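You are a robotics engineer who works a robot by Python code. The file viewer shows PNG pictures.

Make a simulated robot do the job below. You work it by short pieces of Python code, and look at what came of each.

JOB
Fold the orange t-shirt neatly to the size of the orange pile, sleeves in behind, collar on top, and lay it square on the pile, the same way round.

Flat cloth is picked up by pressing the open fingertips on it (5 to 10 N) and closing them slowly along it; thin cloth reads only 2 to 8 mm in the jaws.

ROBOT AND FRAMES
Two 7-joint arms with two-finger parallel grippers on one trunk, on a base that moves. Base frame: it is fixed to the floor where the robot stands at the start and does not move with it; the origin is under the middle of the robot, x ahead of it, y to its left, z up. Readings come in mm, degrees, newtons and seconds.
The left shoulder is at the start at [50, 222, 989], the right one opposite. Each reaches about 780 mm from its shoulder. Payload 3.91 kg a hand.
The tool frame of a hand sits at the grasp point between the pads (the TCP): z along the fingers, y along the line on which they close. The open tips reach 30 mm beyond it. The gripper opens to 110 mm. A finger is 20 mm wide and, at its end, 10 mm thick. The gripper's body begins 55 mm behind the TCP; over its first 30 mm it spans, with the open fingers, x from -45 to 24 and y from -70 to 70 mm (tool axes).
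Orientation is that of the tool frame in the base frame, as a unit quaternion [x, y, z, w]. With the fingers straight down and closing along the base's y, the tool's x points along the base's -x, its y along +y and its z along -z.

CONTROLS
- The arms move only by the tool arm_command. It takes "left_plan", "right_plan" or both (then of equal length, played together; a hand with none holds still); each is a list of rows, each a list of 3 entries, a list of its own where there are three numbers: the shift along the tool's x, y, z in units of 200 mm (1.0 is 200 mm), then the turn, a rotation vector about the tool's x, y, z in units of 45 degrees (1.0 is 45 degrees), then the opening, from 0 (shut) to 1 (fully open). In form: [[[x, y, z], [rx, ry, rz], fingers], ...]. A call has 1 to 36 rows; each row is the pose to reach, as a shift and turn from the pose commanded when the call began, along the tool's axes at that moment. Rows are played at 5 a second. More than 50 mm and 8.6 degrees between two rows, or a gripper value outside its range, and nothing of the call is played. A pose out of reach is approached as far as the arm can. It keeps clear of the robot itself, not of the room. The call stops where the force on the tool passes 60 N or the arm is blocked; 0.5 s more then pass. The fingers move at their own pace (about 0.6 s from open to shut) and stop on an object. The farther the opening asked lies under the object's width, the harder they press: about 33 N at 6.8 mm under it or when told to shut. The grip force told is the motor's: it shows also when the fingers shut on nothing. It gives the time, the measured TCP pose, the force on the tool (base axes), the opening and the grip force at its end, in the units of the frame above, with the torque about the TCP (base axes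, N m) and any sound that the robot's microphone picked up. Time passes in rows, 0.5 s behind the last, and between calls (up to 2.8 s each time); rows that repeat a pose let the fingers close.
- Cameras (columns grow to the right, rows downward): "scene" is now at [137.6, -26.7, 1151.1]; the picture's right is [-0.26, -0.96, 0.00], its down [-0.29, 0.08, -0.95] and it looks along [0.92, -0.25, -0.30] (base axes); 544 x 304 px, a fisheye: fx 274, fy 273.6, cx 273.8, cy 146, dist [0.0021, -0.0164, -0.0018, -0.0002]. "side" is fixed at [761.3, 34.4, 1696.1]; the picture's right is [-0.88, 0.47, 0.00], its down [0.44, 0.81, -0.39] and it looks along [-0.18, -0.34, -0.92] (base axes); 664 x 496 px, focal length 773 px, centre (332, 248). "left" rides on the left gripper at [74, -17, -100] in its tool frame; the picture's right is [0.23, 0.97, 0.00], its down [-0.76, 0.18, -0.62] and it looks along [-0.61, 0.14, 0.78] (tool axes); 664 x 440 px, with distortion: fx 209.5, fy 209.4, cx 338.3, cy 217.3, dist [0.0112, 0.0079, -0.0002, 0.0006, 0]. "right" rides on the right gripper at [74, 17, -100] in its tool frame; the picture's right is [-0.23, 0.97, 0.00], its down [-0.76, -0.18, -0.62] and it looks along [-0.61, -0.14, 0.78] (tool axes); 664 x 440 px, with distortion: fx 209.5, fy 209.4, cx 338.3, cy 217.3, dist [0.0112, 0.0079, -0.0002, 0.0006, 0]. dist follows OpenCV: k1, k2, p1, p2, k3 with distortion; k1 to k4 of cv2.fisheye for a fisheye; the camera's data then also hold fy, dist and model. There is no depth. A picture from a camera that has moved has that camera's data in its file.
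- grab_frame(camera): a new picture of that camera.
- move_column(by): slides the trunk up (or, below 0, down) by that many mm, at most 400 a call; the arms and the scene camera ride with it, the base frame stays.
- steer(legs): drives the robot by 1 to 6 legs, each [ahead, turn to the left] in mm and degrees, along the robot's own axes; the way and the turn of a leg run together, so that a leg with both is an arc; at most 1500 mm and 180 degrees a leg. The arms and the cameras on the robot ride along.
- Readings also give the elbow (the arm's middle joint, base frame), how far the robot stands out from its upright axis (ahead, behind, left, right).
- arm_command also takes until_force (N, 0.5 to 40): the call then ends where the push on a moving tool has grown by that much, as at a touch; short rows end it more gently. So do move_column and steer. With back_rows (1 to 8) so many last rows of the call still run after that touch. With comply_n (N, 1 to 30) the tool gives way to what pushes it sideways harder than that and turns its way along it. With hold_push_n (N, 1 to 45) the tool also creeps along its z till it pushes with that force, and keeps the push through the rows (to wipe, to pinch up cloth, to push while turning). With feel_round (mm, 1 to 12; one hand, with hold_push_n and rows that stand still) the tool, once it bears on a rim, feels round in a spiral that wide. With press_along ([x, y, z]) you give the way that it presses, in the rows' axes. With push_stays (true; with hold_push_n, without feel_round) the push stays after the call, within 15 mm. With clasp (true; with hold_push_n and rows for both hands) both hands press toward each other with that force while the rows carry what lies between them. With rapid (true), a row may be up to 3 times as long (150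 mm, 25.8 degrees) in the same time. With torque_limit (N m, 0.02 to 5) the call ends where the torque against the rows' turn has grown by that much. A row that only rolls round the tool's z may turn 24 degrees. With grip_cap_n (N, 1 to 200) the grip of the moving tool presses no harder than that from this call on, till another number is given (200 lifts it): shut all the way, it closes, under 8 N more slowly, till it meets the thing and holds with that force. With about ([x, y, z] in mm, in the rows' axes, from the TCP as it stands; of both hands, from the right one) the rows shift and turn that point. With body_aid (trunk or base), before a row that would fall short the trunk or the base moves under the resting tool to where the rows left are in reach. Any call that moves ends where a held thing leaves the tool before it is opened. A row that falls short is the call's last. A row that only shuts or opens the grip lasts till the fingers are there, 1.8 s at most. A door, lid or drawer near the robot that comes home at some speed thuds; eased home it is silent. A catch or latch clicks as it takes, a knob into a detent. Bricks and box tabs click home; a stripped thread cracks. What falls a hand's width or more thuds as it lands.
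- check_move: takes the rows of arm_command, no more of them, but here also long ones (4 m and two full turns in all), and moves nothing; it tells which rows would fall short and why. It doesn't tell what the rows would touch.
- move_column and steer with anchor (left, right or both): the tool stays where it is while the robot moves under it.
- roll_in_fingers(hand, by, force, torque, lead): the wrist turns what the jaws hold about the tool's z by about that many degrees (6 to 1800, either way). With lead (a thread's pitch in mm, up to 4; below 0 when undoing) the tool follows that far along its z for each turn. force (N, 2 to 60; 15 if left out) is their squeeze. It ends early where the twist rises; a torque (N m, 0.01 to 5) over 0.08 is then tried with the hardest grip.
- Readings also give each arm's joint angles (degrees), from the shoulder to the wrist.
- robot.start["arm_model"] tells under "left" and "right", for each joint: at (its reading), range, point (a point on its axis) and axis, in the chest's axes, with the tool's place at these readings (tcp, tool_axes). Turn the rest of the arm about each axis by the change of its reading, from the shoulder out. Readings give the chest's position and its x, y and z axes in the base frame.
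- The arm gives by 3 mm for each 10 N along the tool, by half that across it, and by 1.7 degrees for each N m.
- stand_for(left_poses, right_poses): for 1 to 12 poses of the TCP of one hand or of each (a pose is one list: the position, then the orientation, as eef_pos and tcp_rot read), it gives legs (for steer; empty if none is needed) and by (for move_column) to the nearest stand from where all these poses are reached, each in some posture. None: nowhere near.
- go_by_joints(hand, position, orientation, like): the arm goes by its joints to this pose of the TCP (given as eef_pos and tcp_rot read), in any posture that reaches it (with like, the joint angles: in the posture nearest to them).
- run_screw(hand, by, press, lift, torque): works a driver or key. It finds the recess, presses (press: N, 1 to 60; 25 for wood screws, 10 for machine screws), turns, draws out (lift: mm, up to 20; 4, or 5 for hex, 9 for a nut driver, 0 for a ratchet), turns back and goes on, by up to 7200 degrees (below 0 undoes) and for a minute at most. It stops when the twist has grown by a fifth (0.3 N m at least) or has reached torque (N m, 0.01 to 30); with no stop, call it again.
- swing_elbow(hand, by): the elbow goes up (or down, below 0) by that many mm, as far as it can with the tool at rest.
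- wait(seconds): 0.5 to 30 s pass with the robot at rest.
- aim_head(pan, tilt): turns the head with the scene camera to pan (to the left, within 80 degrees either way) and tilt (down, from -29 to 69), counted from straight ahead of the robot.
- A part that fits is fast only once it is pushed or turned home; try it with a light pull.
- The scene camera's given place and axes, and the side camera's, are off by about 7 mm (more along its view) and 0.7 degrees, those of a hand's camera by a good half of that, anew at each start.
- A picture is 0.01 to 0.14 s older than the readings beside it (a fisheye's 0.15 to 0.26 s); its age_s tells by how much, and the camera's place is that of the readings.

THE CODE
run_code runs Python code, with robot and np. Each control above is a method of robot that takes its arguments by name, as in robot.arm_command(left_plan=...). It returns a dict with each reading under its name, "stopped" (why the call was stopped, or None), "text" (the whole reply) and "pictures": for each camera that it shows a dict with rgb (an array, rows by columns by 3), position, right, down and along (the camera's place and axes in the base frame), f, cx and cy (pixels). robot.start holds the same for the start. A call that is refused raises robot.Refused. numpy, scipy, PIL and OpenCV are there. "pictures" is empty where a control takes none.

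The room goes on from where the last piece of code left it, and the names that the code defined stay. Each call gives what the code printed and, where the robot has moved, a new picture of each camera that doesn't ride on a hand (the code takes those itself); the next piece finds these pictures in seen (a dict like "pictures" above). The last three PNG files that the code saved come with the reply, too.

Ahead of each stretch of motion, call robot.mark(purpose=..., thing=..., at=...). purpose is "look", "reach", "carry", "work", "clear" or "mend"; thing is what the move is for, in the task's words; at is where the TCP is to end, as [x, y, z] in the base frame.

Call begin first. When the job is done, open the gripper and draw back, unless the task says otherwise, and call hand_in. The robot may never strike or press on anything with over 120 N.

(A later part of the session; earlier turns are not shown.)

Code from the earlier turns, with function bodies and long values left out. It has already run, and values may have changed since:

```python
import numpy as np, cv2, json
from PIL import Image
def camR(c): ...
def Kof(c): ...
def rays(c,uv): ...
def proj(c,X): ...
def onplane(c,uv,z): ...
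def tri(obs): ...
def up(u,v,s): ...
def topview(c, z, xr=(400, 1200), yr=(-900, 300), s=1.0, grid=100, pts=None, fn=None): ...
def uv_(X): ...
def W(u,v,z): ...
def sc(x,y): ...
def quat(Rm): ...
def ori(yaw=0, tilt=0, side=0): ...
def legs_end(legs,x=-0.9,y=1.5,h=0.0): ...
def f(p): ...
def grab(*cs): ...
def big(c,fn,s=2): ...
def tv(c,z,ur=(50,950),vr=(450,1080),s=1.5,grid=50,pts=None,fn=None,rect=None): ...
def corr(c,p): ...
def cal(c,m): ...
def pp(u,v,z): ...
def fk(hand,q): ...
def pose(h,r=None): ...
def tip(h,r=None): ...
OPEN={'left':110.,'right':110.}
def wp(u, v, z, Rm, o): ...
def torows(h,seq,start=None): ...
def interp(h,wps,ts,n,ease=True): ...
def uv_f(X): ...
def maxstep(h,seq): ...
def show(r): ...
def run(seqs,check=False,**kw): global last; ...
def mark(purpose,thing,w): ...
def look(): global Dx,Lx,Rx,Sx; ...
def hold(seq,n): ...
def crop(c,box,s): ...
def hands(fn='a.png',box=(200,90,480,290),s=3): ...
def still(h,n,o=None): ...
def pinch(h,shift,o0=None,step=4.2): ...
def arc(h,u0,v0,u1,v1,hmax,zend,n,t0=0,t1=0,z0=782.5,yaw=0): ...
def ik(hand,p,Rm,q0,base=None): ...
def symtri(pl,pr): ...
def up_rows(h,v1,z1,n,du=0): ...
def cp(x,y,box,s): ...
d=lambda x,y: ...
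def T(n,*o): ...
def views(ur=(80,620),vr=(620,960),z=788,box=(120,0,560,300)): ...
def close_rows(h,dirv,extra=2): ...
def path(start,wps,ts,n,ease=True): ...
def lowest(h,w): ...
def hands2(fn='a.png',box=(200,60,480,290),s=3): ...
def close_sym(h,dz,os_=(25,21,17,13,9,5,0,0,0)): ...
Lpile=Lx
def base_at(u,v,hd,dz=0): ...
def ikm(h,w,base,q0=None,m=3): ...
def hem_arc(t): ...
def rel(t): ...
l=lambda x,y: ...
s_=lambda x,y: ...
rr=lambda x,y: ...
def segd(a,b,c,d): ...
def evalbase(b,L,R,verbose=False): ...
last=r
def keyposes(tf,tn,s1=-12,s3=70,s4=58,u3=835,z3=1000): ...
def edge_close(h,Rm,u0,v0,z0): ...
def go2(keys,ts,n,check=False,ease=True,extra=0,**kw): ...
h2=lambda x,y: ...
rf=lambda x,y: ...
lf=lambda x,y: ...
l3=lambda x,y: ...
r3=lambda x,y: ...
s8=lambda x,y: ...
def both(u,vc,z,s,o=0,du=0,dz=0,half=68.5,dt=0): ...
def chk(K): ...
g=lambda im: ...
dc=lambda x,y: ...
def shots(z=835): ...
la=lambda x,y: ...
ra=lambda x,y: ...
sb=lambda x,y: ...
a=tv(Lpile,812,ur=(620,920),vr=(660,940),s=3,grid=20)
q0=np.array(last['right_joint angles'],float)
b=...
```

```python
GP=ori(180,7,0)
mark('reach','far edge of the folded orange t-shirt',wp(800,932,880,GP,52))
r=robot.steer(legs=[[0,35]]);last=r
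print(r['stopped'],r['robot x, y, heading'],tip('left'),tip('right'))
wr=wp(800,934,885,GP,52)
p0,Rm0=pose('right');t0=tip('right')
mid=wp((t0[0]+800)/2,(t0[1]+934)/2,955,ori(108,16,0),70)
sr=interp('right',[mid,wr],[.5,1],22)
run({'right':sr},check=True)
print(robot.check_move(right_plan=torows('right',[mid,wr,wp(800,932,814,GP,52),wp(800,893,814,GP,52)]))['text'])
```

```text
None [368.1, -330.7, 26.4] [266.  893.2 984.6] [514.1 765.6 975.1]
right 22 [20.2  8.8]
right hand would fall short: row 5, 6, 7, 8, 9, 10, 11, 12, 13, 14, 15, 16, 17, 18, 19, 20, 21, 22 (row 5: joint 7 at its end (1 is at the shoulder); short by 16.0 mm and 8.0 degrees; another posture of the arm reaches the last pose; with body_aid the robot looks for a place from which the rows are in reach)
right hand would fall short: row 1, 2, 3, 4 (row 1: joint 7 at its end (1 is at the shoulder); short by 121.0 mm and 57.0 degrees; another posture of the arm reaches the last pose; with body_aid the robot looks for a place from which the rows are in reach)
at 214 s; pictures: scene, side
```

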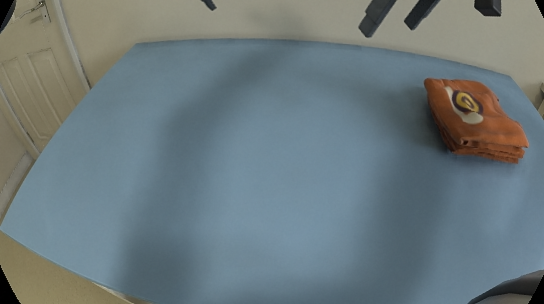

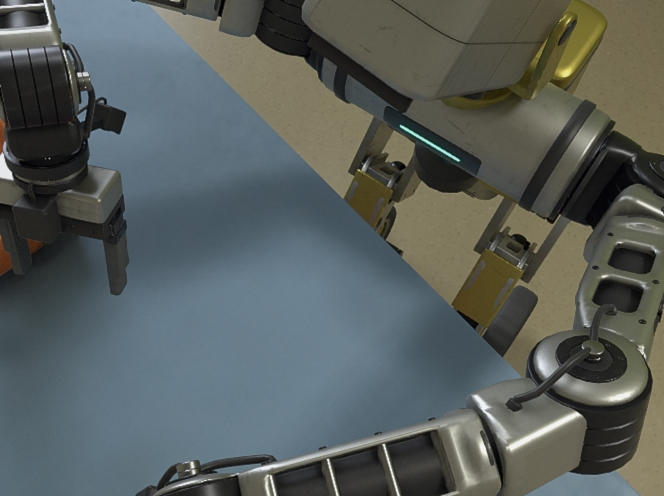

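```python
t0=tip('right')
def frac(f,z): return (t0[0]+(800-t0[0])*f,t0[1]+(934-t0[1])*f,z)
m1=wp(*frac(1/3,968),ori(-37,19,6),78);m2=wp(*frac(2/3,940),ori(-108,14,3),64)
wr=wp(800,934,882,GP,52)
sr=interp('right',[m1,m2,wr],[1/3,2/3,1],18)
print(maxstep('right',sr))
t=robot.check_move(right_plan=torows('right',sr+[wp(800,932,814,GP,52),wp(800,893,814,GP,52)]))['text'];print(t)
if t.startswith('every'):
    run({'right':sr},rapid=True)
    look()
    Image.fromarray(g(crop(Rx,(150,30,530,330),3.6))).save('a.png')
    tv(Rx,828,ur=(640,920),vr=(760,960),s=4.5,grid=20,fn='c.png');print(uv_(Rx['position']))
```

```text
(np.float64(24.956142239245207), np.float64(15.270509395090478))
right hand would fall short: row 15 (row 15: joint 7 at its end (1 is at the shoulder); short by 12.0 mm and 197.0 degrees; another posture of the arm reaches the last pose; with body_aid the robot looks for a place from which the rows are in reach)
at 214 s; pictures: scene, side
```

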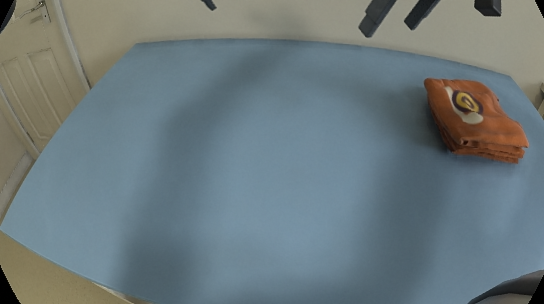

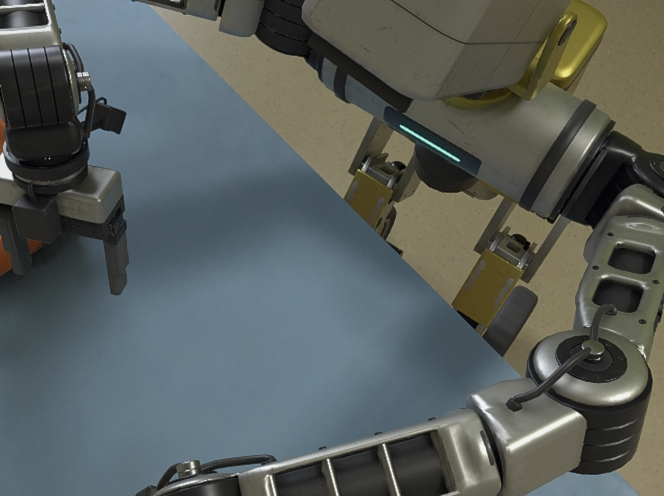

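```python
_torows=torows
def torows(h,s):
    rows=_torows(h,s);prev=np.zeros(3)
    for r in rows:
        rv=np.array(r[1],float);n=np.linalg.norm(rv)
        if n>1e-6:
            alt=rv*(1-8/n)
            if np.linalg.norm(alt-prev)<np.linalg.norm(rv-prev): rv=alt
        r[1]=[float(a) for a in rv];prev=rv
    return rows
rows=torows('right',sr);print(np.round([r[1] for r in rows],2)[-7:])
t=robot.check_move(right_plan=torows('right',sr+[wp(800,932,814,GP,52),wp(800,893,814,GP,52)]))['text'];print(t)
if t.startswith('every'):
    run({'right':sr},rapid=True)
    look()
    Image.fromarray(g(crop(Rx,(150,30,530,330),3.6))).save('a.png')
    tv(Rx,828,ur=(640,920),vr=(760,960),s=4.5,grid=20,fn='c.png');print(uv_(Rx['position']))
```

```text
[[ 0.54 -0.16  3.29]
 [ 0.58 -0.21  3.59]
 [ 0.63 -0.25  3.87]
 [ 0.66 -0.3   4.13]
 [ 0.7  -0.34  4.35]
 [ 0.72 -0.37  4.54]
 [ 0.74 -0.41  4.68]]
every row is in reach
t 217.8 stopped None
left tip [265.5 893.2 984.8] F [-1.9, -0.3, -0.5] w 89.6 g 0.1 q [119.6, 7.3, -111.0, 50.0, -55.2, 66.8, 64.2] elbow [  98.9  534.5 1129.1]
right tip [799.4 933.9 881.7] F [-0.7, 0.0, 2.8] w 51.7 g 0.1 q [108.8, 49.5, -105.3, 36.3, -81.7, 92.3, -1.1] elbow [ 774.4  624.4 1051. ]
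right joints allow a turn about the tool's z of [170.0, -170.0]
stops so far 1
[[ 819.7  994.2 1022.6]]
at 218 s; pictures: scene, side, a.png, c.png
```

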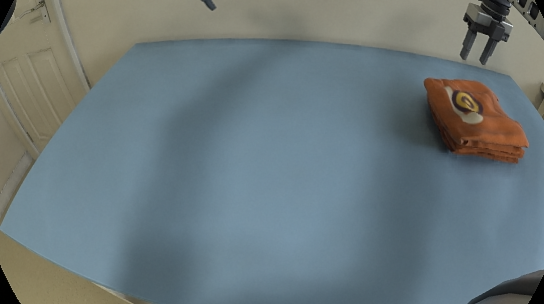

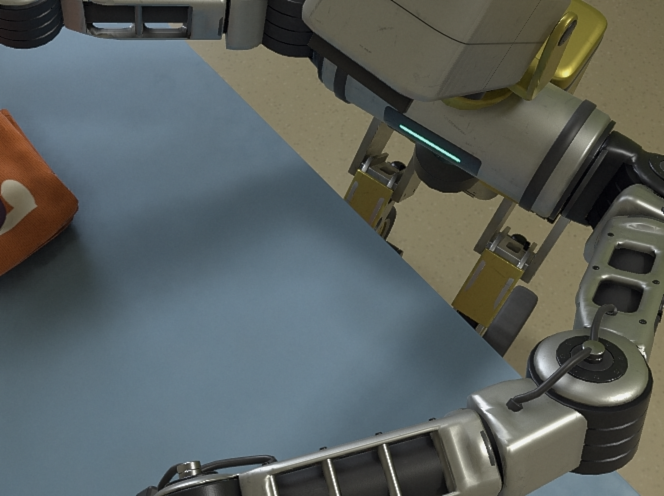

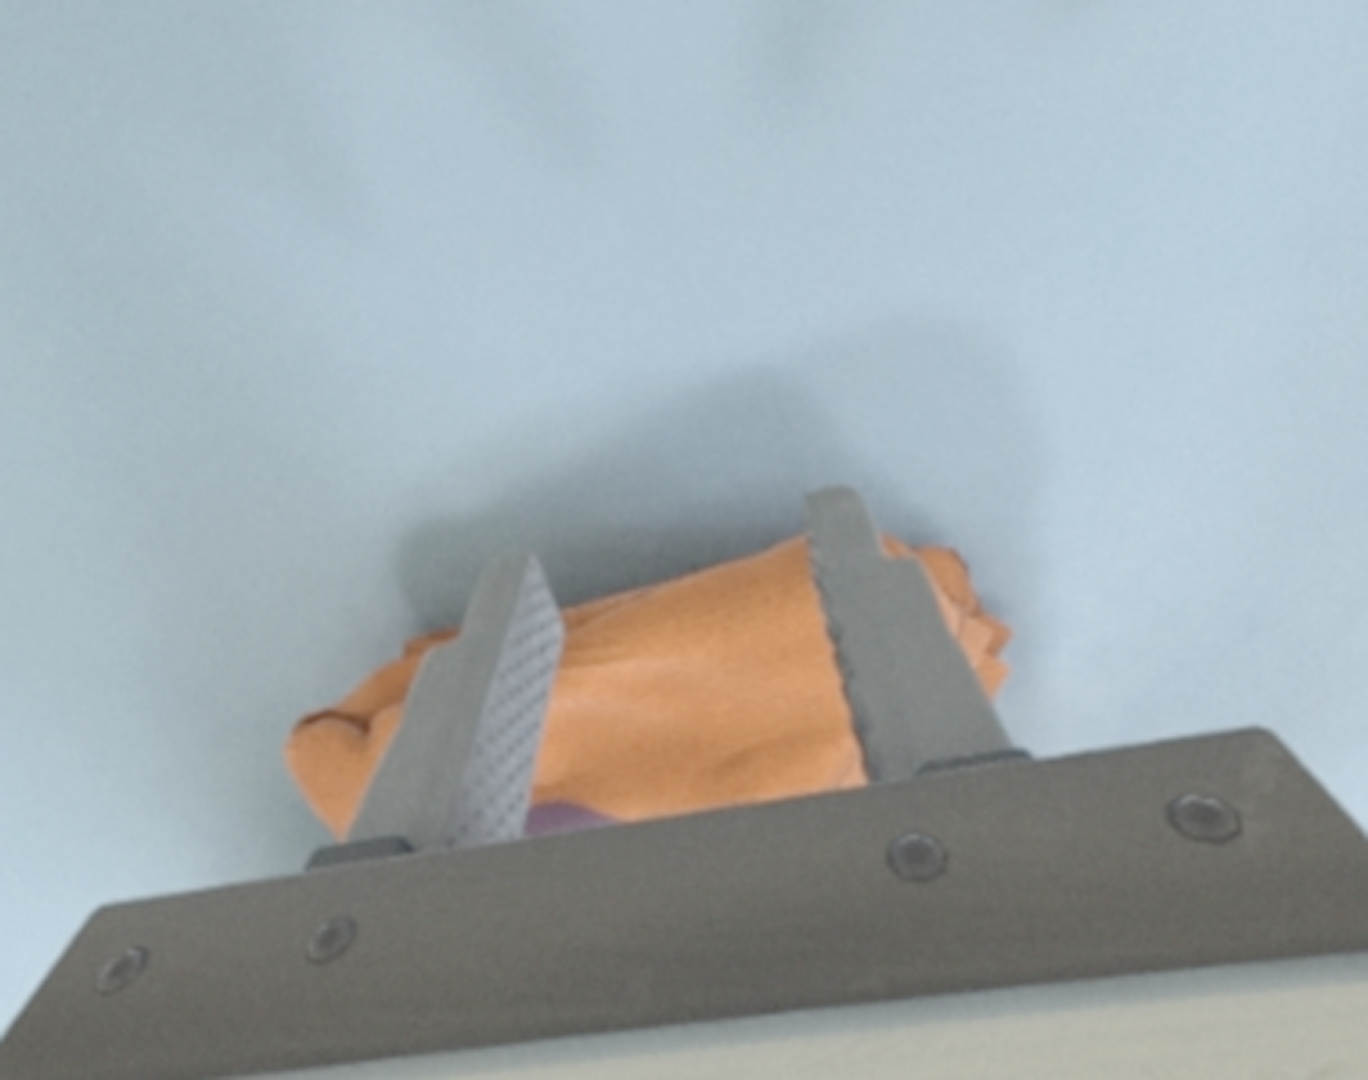

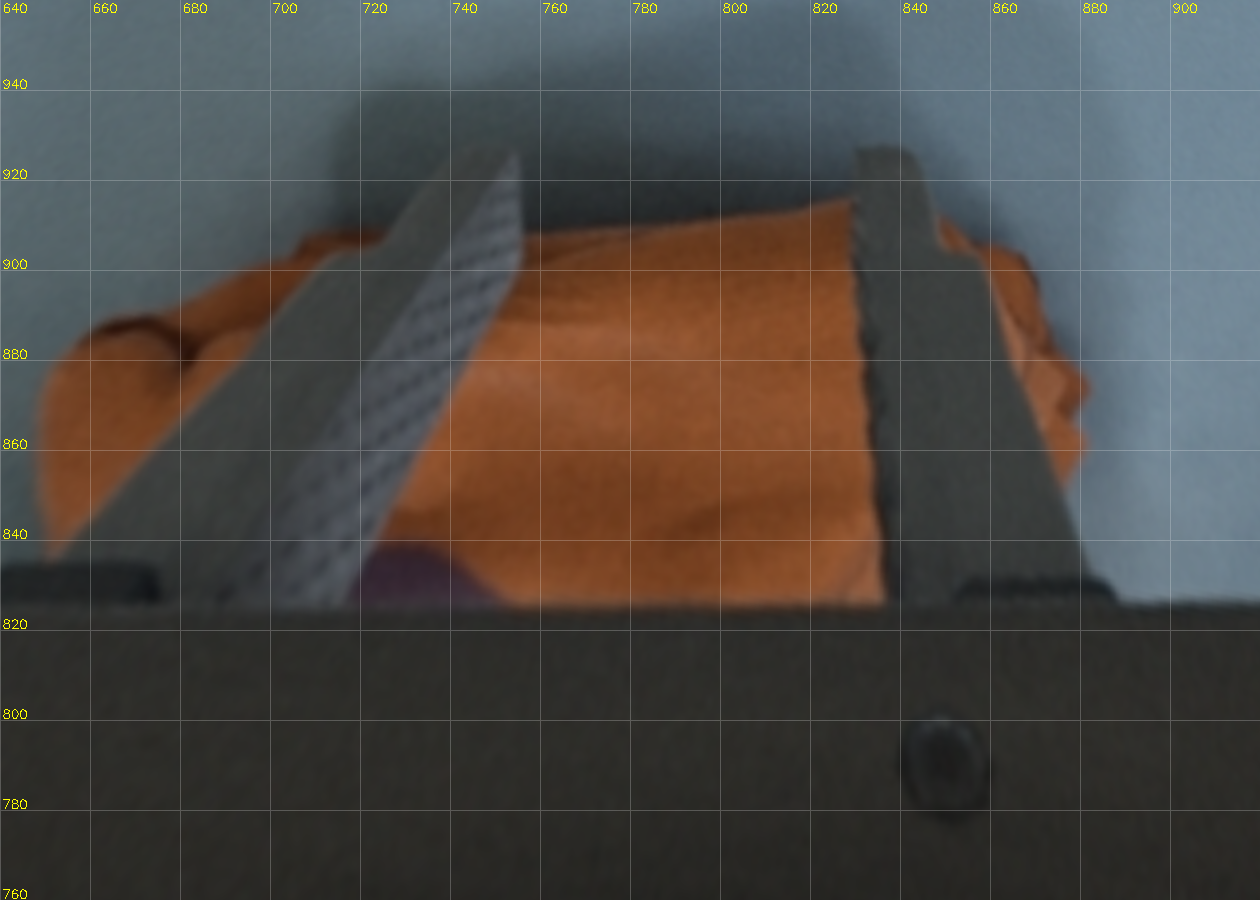

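```python
w1=wp(797,933,825,GP,52);w2=wp(797,927,807,GP,52);w3=wp(797,902,806,GP,52)
sr=interp('right',[w1,w2,w3],[.3,.48,1],14)
mark('work','far edge of the folded orange t-shirt',wp(797,896,806,GP,52))
run({'right':sr})
def shots():
    look()
    Image.fromarray(g(crop(Rx,(110,60,570,300),3.4))).save('a.png')
    Image.fromarray(np.hstack([g(crop(Sx,(410,50,544,175),6)),g(cv2.resize(tv(Lx,830,ur=(620,920),vr=(660,940),s=2.6,grid=20),(804,750)))])).save('b.png')
    tv(Rx,824,ur=(640,920),vr=(780,940),s=4.5,grid=20,fn='c.png')
shots()
```

```text
t 220.8 stopped None
left tip [265.7 893.2 984.7] F [-2.1, -0.5, -0.6] w 89.6 g 0.1 q [119.6, 7.3, -111.0, 50.0, -55.2, 66.8, 64.2] elbow [  99.2  535.5 1129. ]
right tip [797.4 902.  805.4] F [-0.1, 0.5, 1.5] w 51.7 g 0.1 q [103.7, 62.4, -105.7, 60.0, -84.4, 83.2, 9.7] elbow [ 824.4  587.9 1020. ]
right joints allow a turn about the tool's z of [160.0, -180.0]
stops so far 1
at 221 s; pictures: scene, side, a.png, b.png, c.png
```

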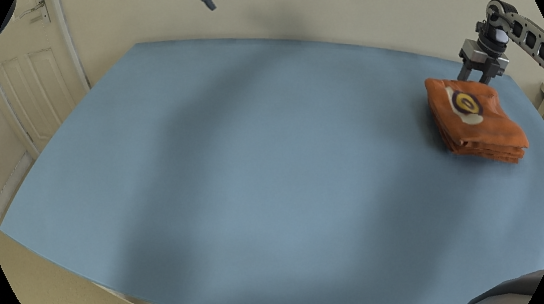

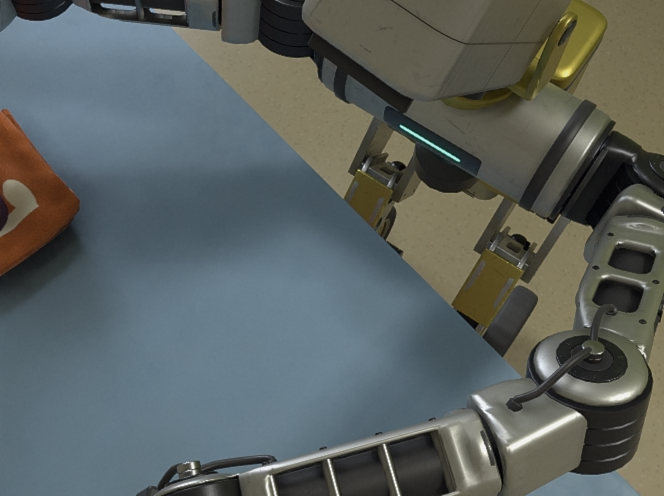

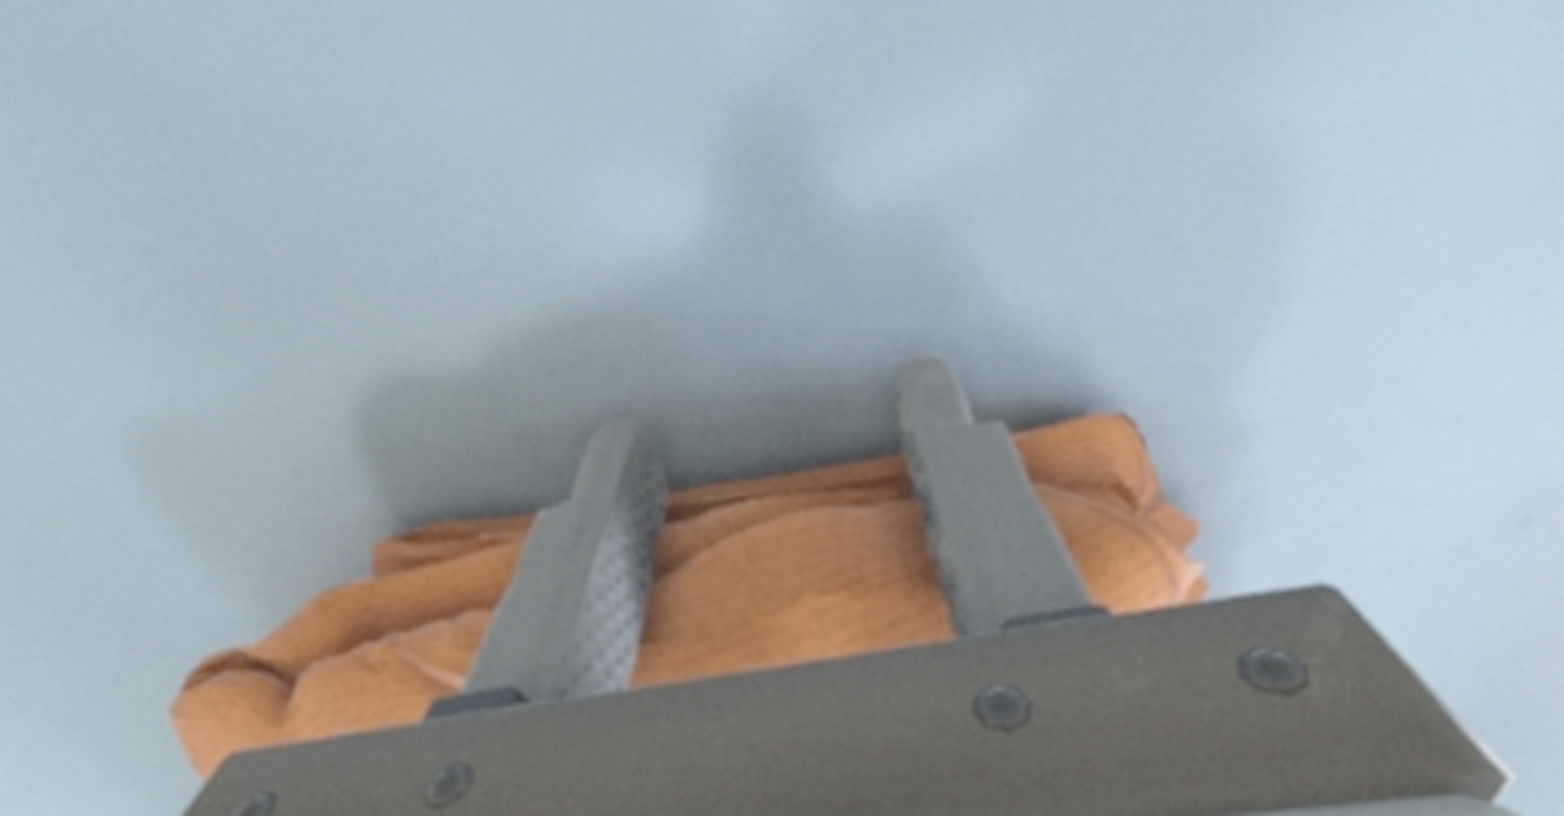

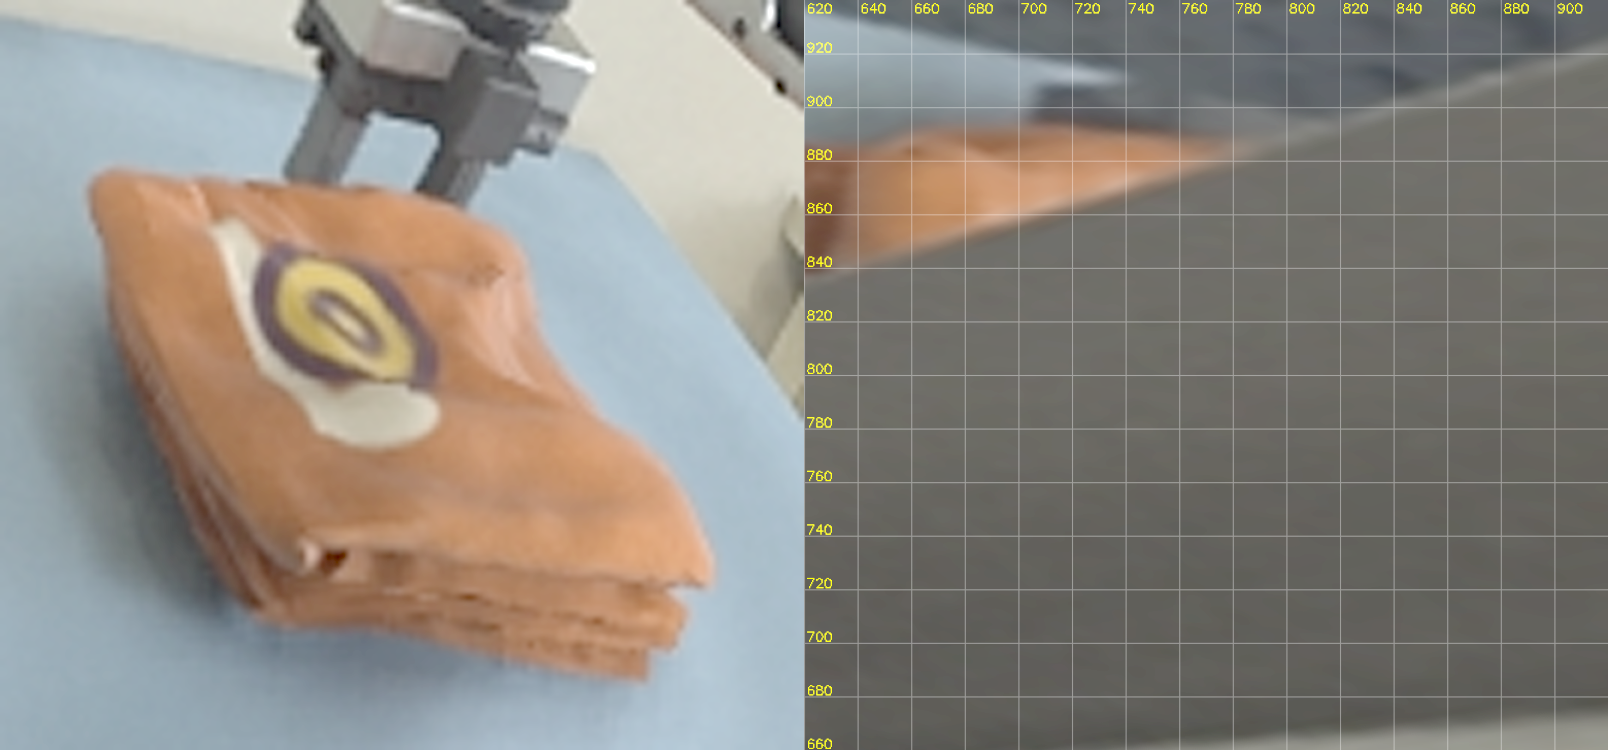

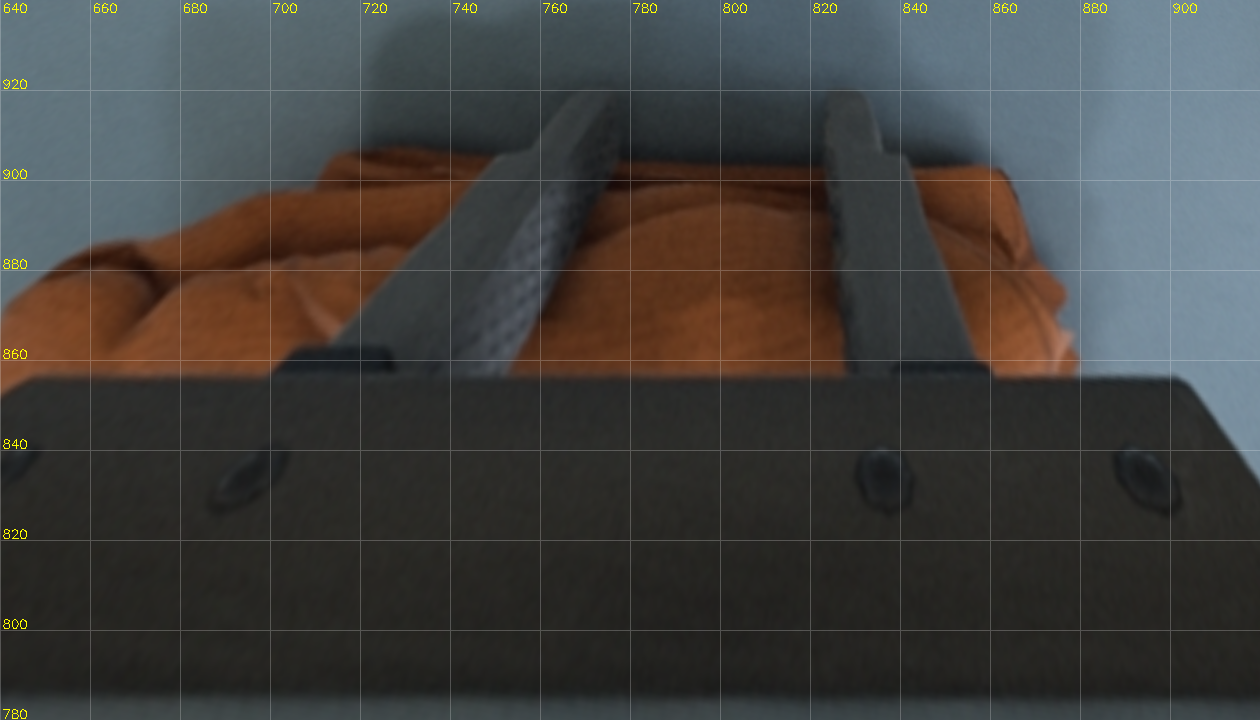

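```python
a=tv(Dx,830,ur=(630,900),vr=(670,860),s=3.3,grid=20);b=tv(Sx,832,ur=(630,900),vr=(660,920),s=3.3,grid=20)
H=max(a.shape[0],b.shape[0]);pad=lambda im:np.vstack([np.zeros((H-im.shape[0],im.shape[1],3),np.uint8),im])
Image.fromarray(g(np.hstack([pad(a),pad(b)]))).save('a.png')
```

```text
at 221 s; pictures: a.png
```

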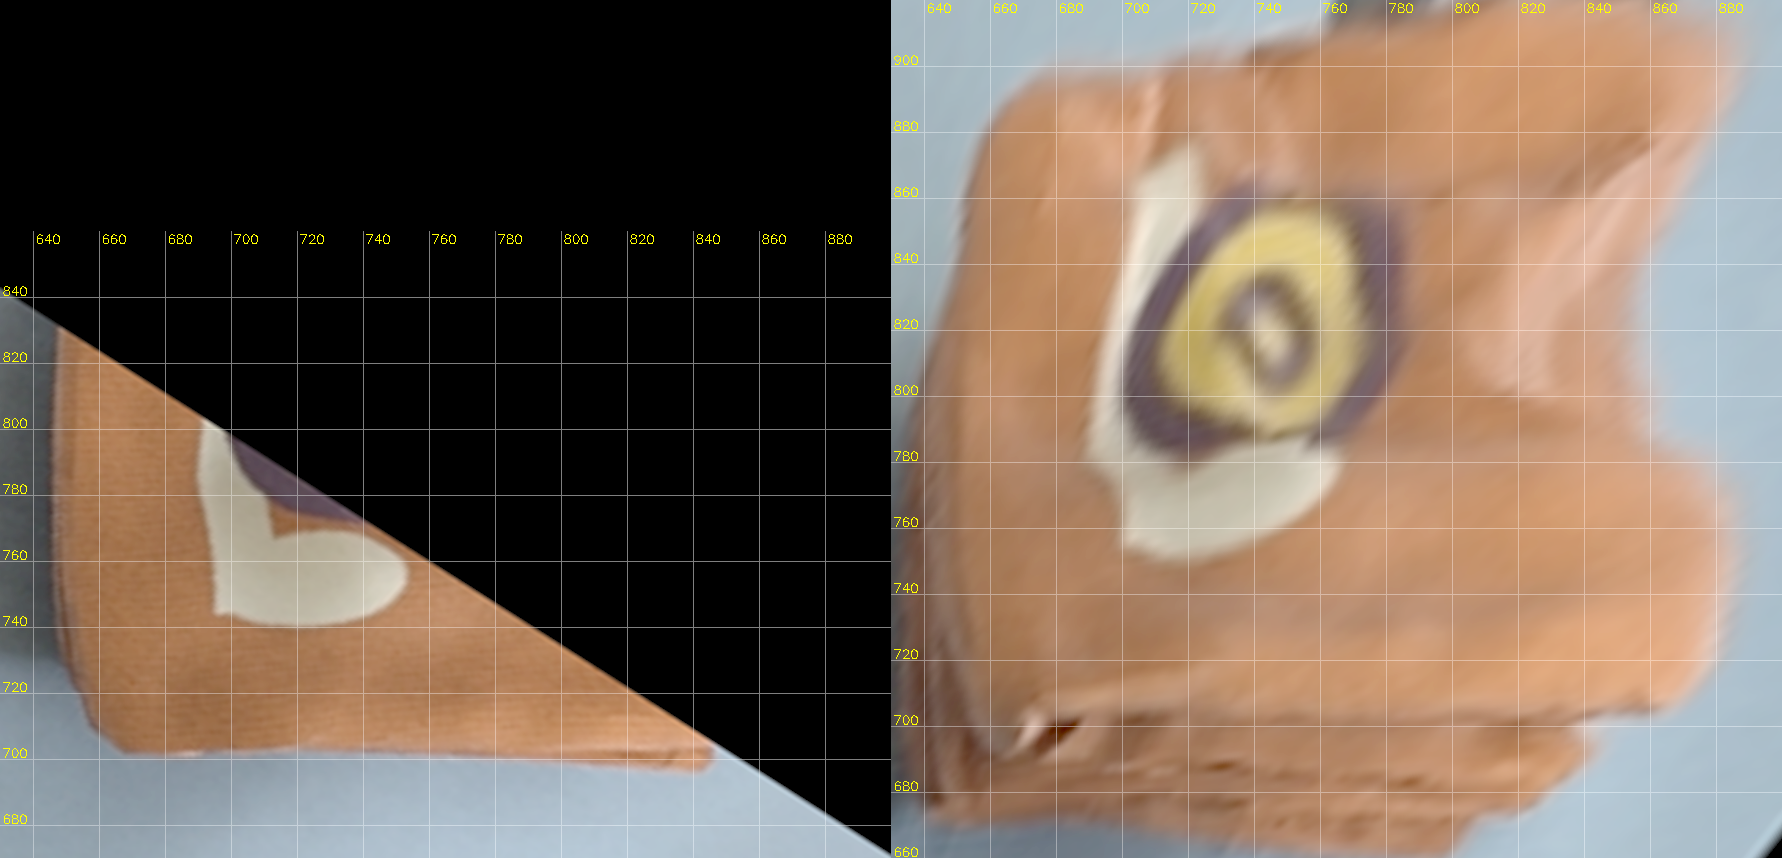

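```python
w1=wp(797,893,812,GP,52);w2=wp(797,926,816,GP,52);w3=wp(797,932,880,GP,52)
sr=interp('right',[w1],[1],3)+path(w1,[w2,w3],[.5,1],9)
run({'right':sr})
def shots():
    look()
    Image.fromarray(g(crop(Rx,(150,100,530,330),3.8))).save('a.png')
    Image.fromarray(np.hstack([g(crop(Sx,(410,50,544,175),6)),g(cv2.resize(tv(Dx,830,ur=(620,920),vr=(660,940),s=2.6,grid=20),(804,750)))])).save('b.png')
    tv(Rx,828,ur=(640,920),vr=(780,940),s=4.5,grid=20,fn='c.png')
shots()
```

```text
t 224.2 stopped None
left tip [265.7 893.2 984.7] F [-2.1, -0.5, -0.8] w 89.6 g 0.0 q [119.6, 7.3, -111.0, 50.0, -55.2, 66.8, 64.2] elbow [  98.9  534.5 1129. ]
right tip [797.5 931.4 879.5] F [0.0, -0.3, 1.0] w 51.7 g 0.0 q [108.2, 50.8, -103.1, 39.0, -83.8, 92.7, 0.3] elbow [ 778.8  621.3 1048. ]
right joints allow a turn about the tool's z of [170.0, -170.0]
stops so far 1
at 224 s; pictures: scene, side, a.png, b.png, c.png
```

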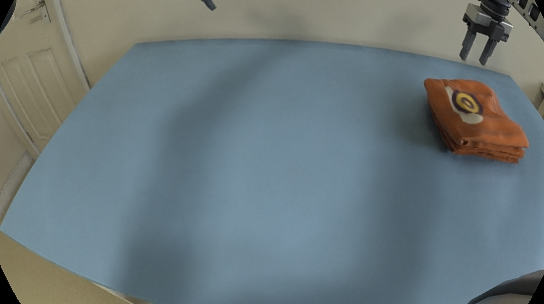

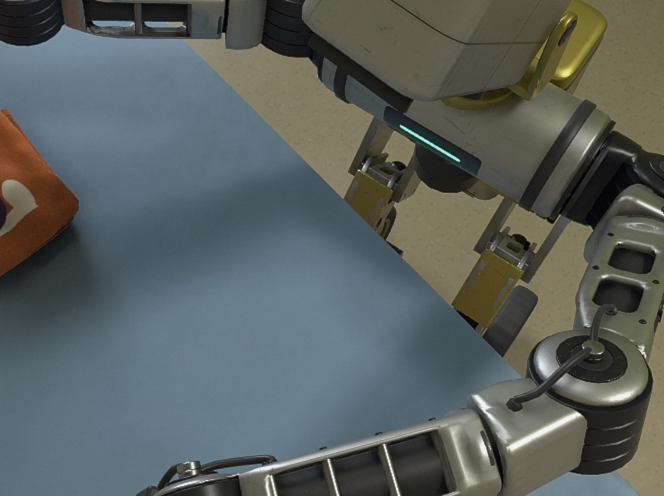

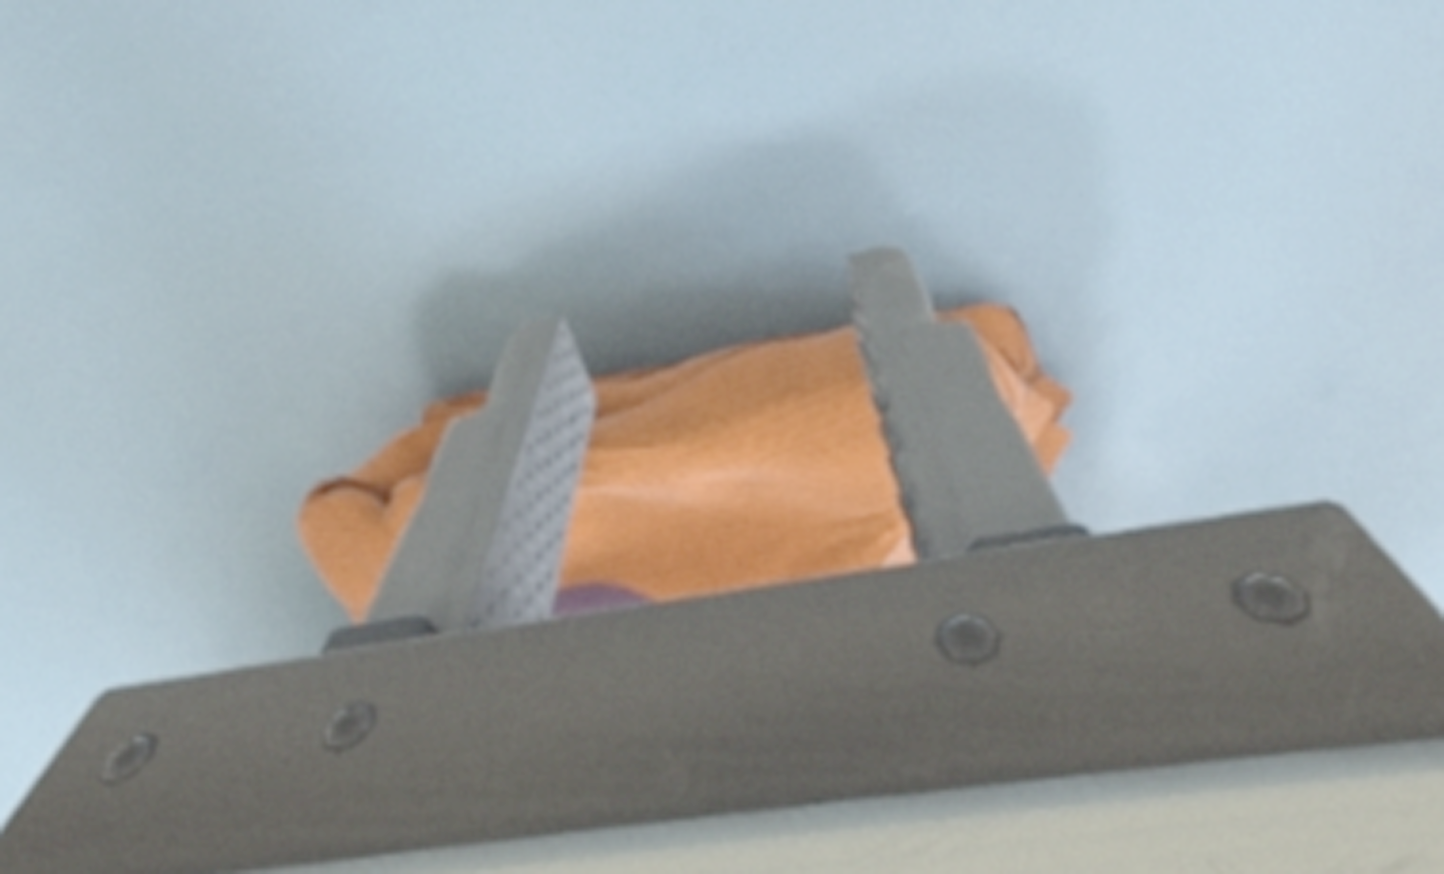

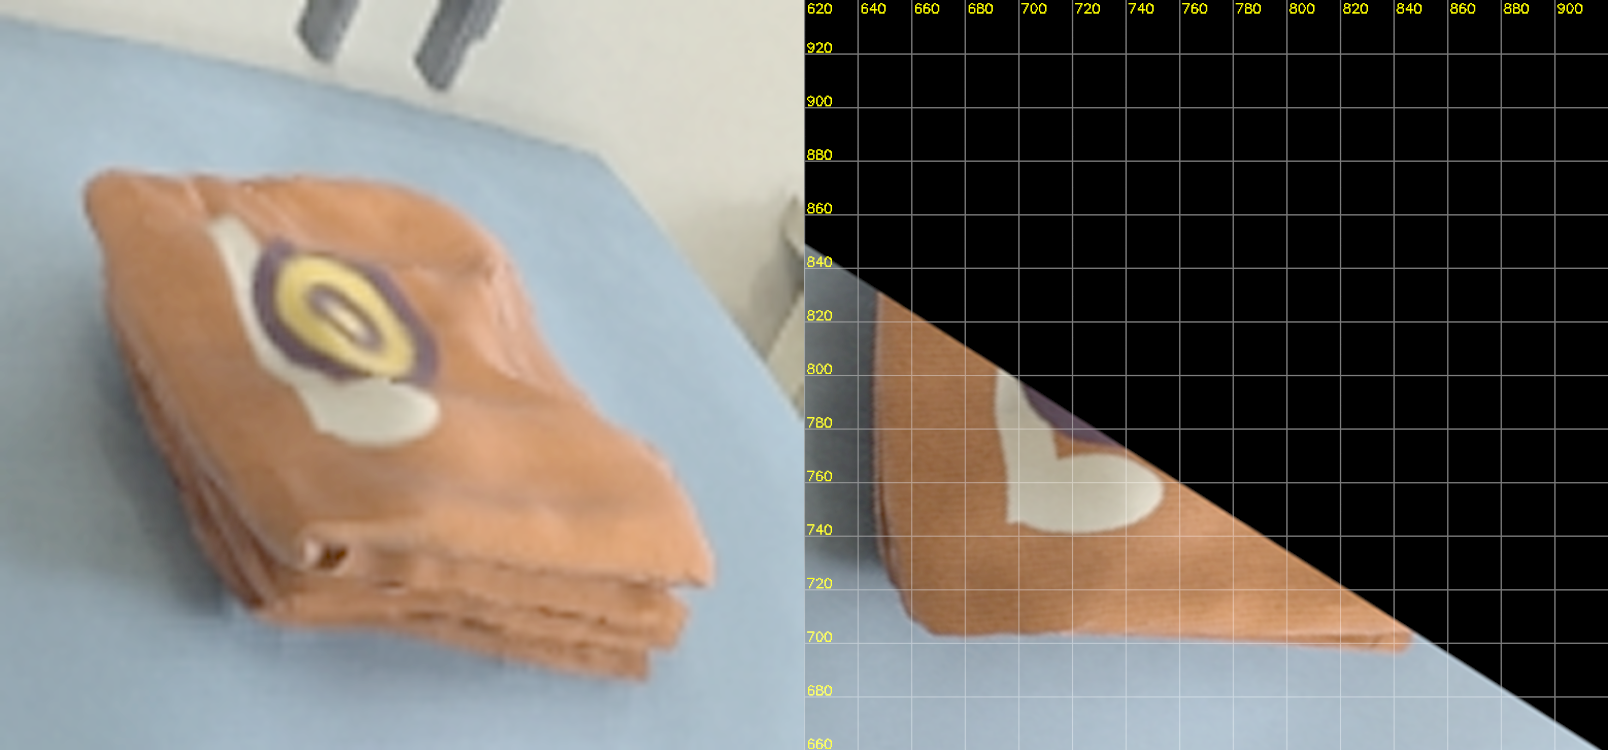

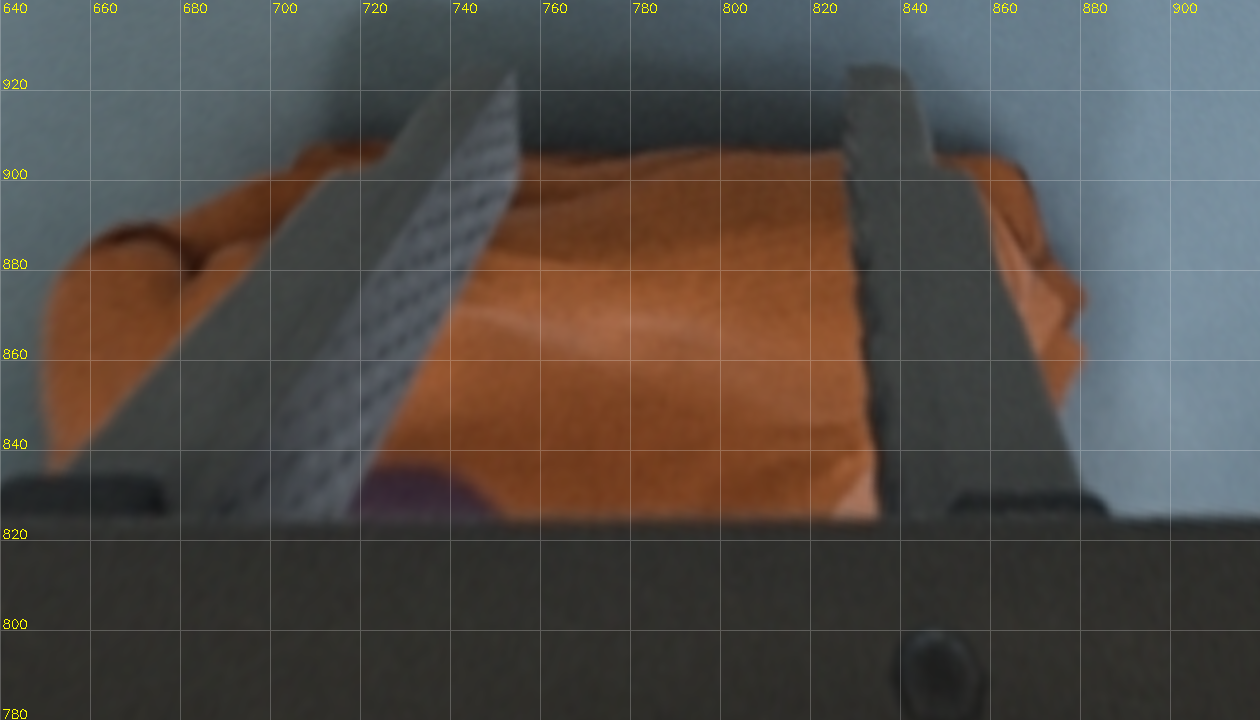

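```python
look()
print(uv_(Lx['position']))
p=proj(Lx,[W(780,850,820)])[0];print(p)
x0,y0=int(p[0])-50,int(p[1])-45
im=g(crop(Lx,(x0,y0,x0+100,y0+90),11))
def P(u,v,z):
    q=proj(Lx,[W(u,v,z)])[0];return (int((q[0]-x0+.5)*11),int((q[1]-y0+.5)*11))
for v in (880,890,900,910): cv2.line(im,P(810,v,800),P(810,v,865),(0,255,0) if v!=900 else (255,0,0),1)
for z in (820,830,840,850,860): cv2.line(im,P(810,850,z),P(810,915,z),(0,0,255) if z!=840 else (255,255,0),1)
Image.fromarray(im).save('a.png')
box=(410,55,544,170);im=g(crop(Sx,box,8))
def P(u,v,z):
    q=proj(Sx,[W(u,v,z)])[0];return (int((q[0]-box[0]+.5)*8),int((q[1]-box[1]+.5)*8))
for z,c in ((840,(255,255,0)),(850,(0,255,0)),(860,(0,0,255))): cv2.polylines(im,[np.array([P(u,875,z) for u in range(680,870,20)])],False,c,1)
Image.fromarray(im).save('b.png')
```

```text
[[ 174.1  879.8 1100.6]]
[398.30404852 274.33647592]
at 224 s; pictures: a.png, b.png
```

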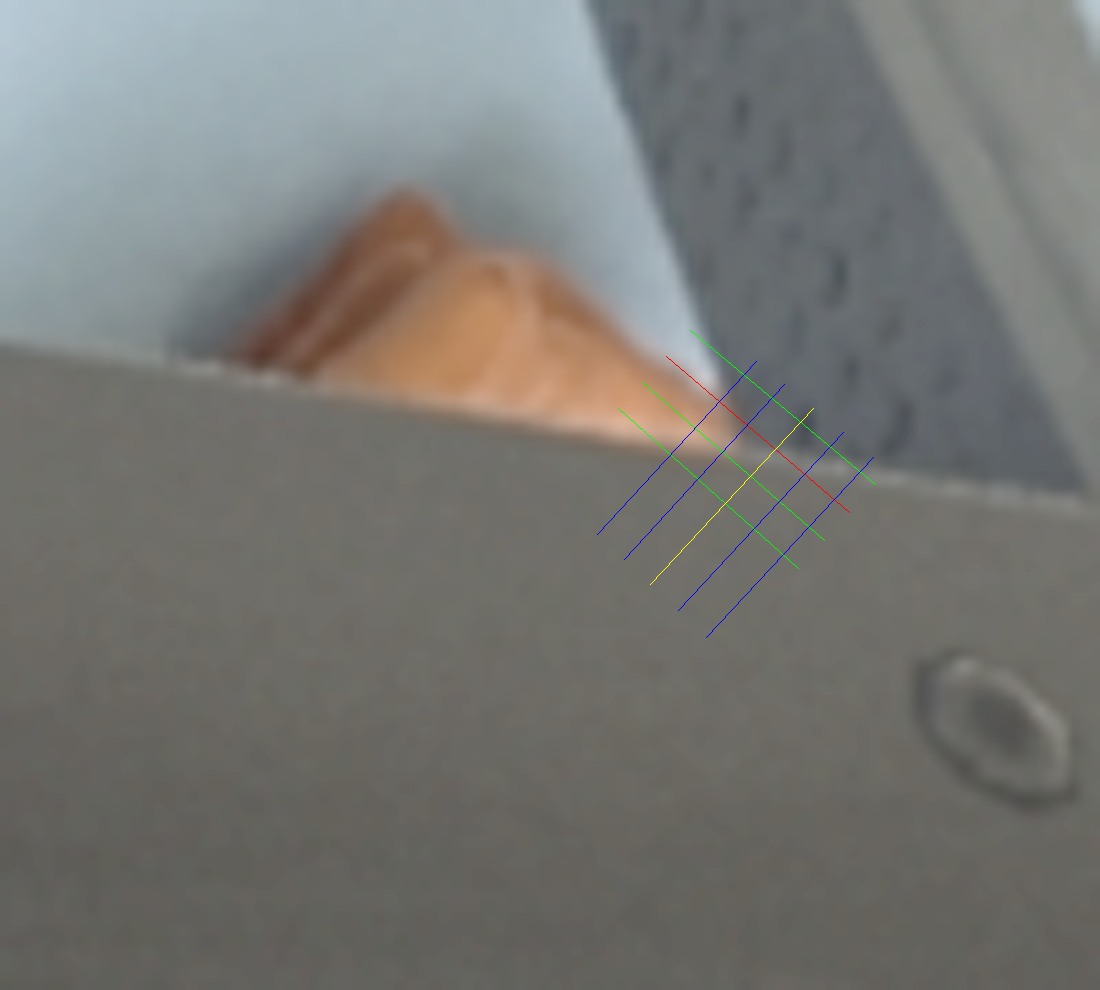

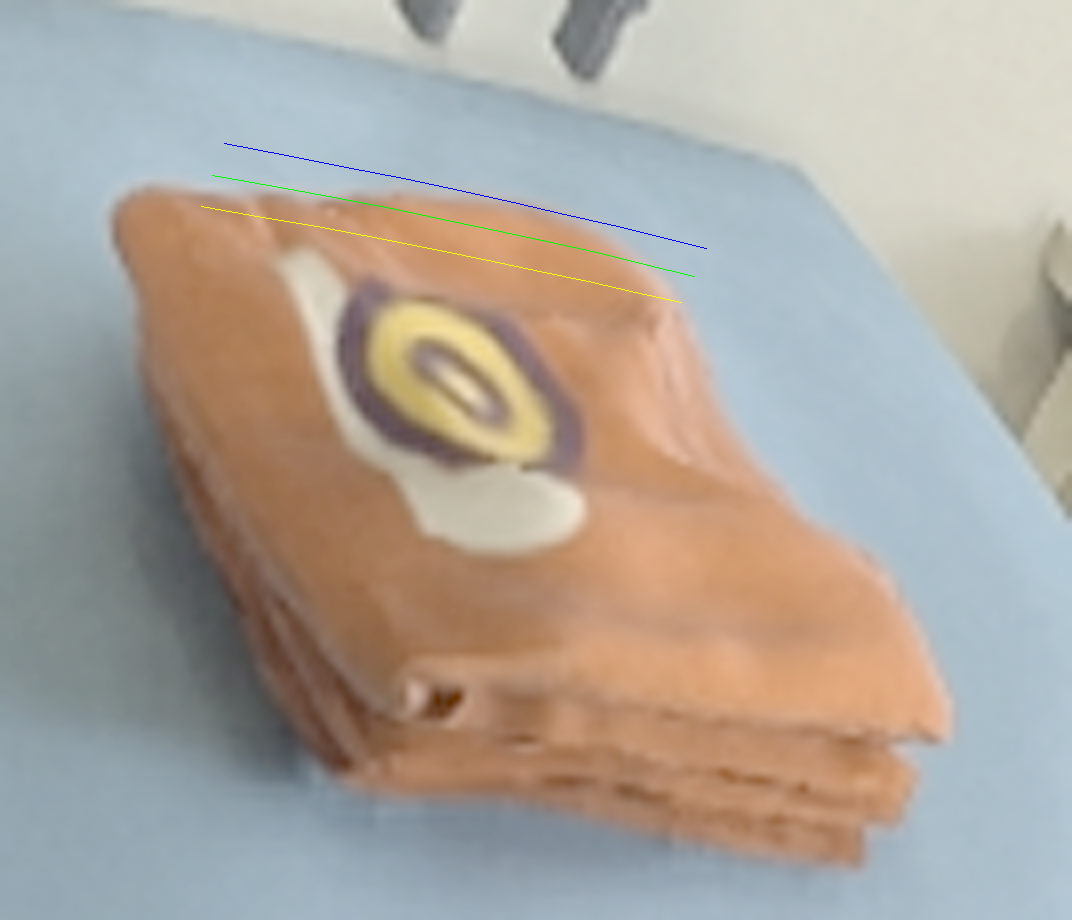

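```python
box=(410,55,544,170);im=g(crop(Sx,box,8))
for q in ((704.3,852,839.8),(688.3,849,837.9),(732.9,805,839.4),(688.5,744.5,840.5),(862.3,703.5,833.5),(861.3,702.7,788.4),(856.6,866,835.3),(886,757,824.9)):
    cv2.circle(im,P(*q),4,(0,0,255),-1)
for z,c in ((840,(255,255,0)),(850,(0,255,0)),(860,(0,0,255))): cv2.polylines(im,[np.array([P(u,887,z) for u in range(740,870,20)])],False,c,1)
Image.fromarray(im).save('b.png')
print(uv_(Sx['position']))
Image.fromarray(g(crop(Rx,(340,160,450,260),10))).save('a.png')
```

```text
[[ 392.1  398.9 1106.3]]
at 224 s; pictures: b.png, a.png
```

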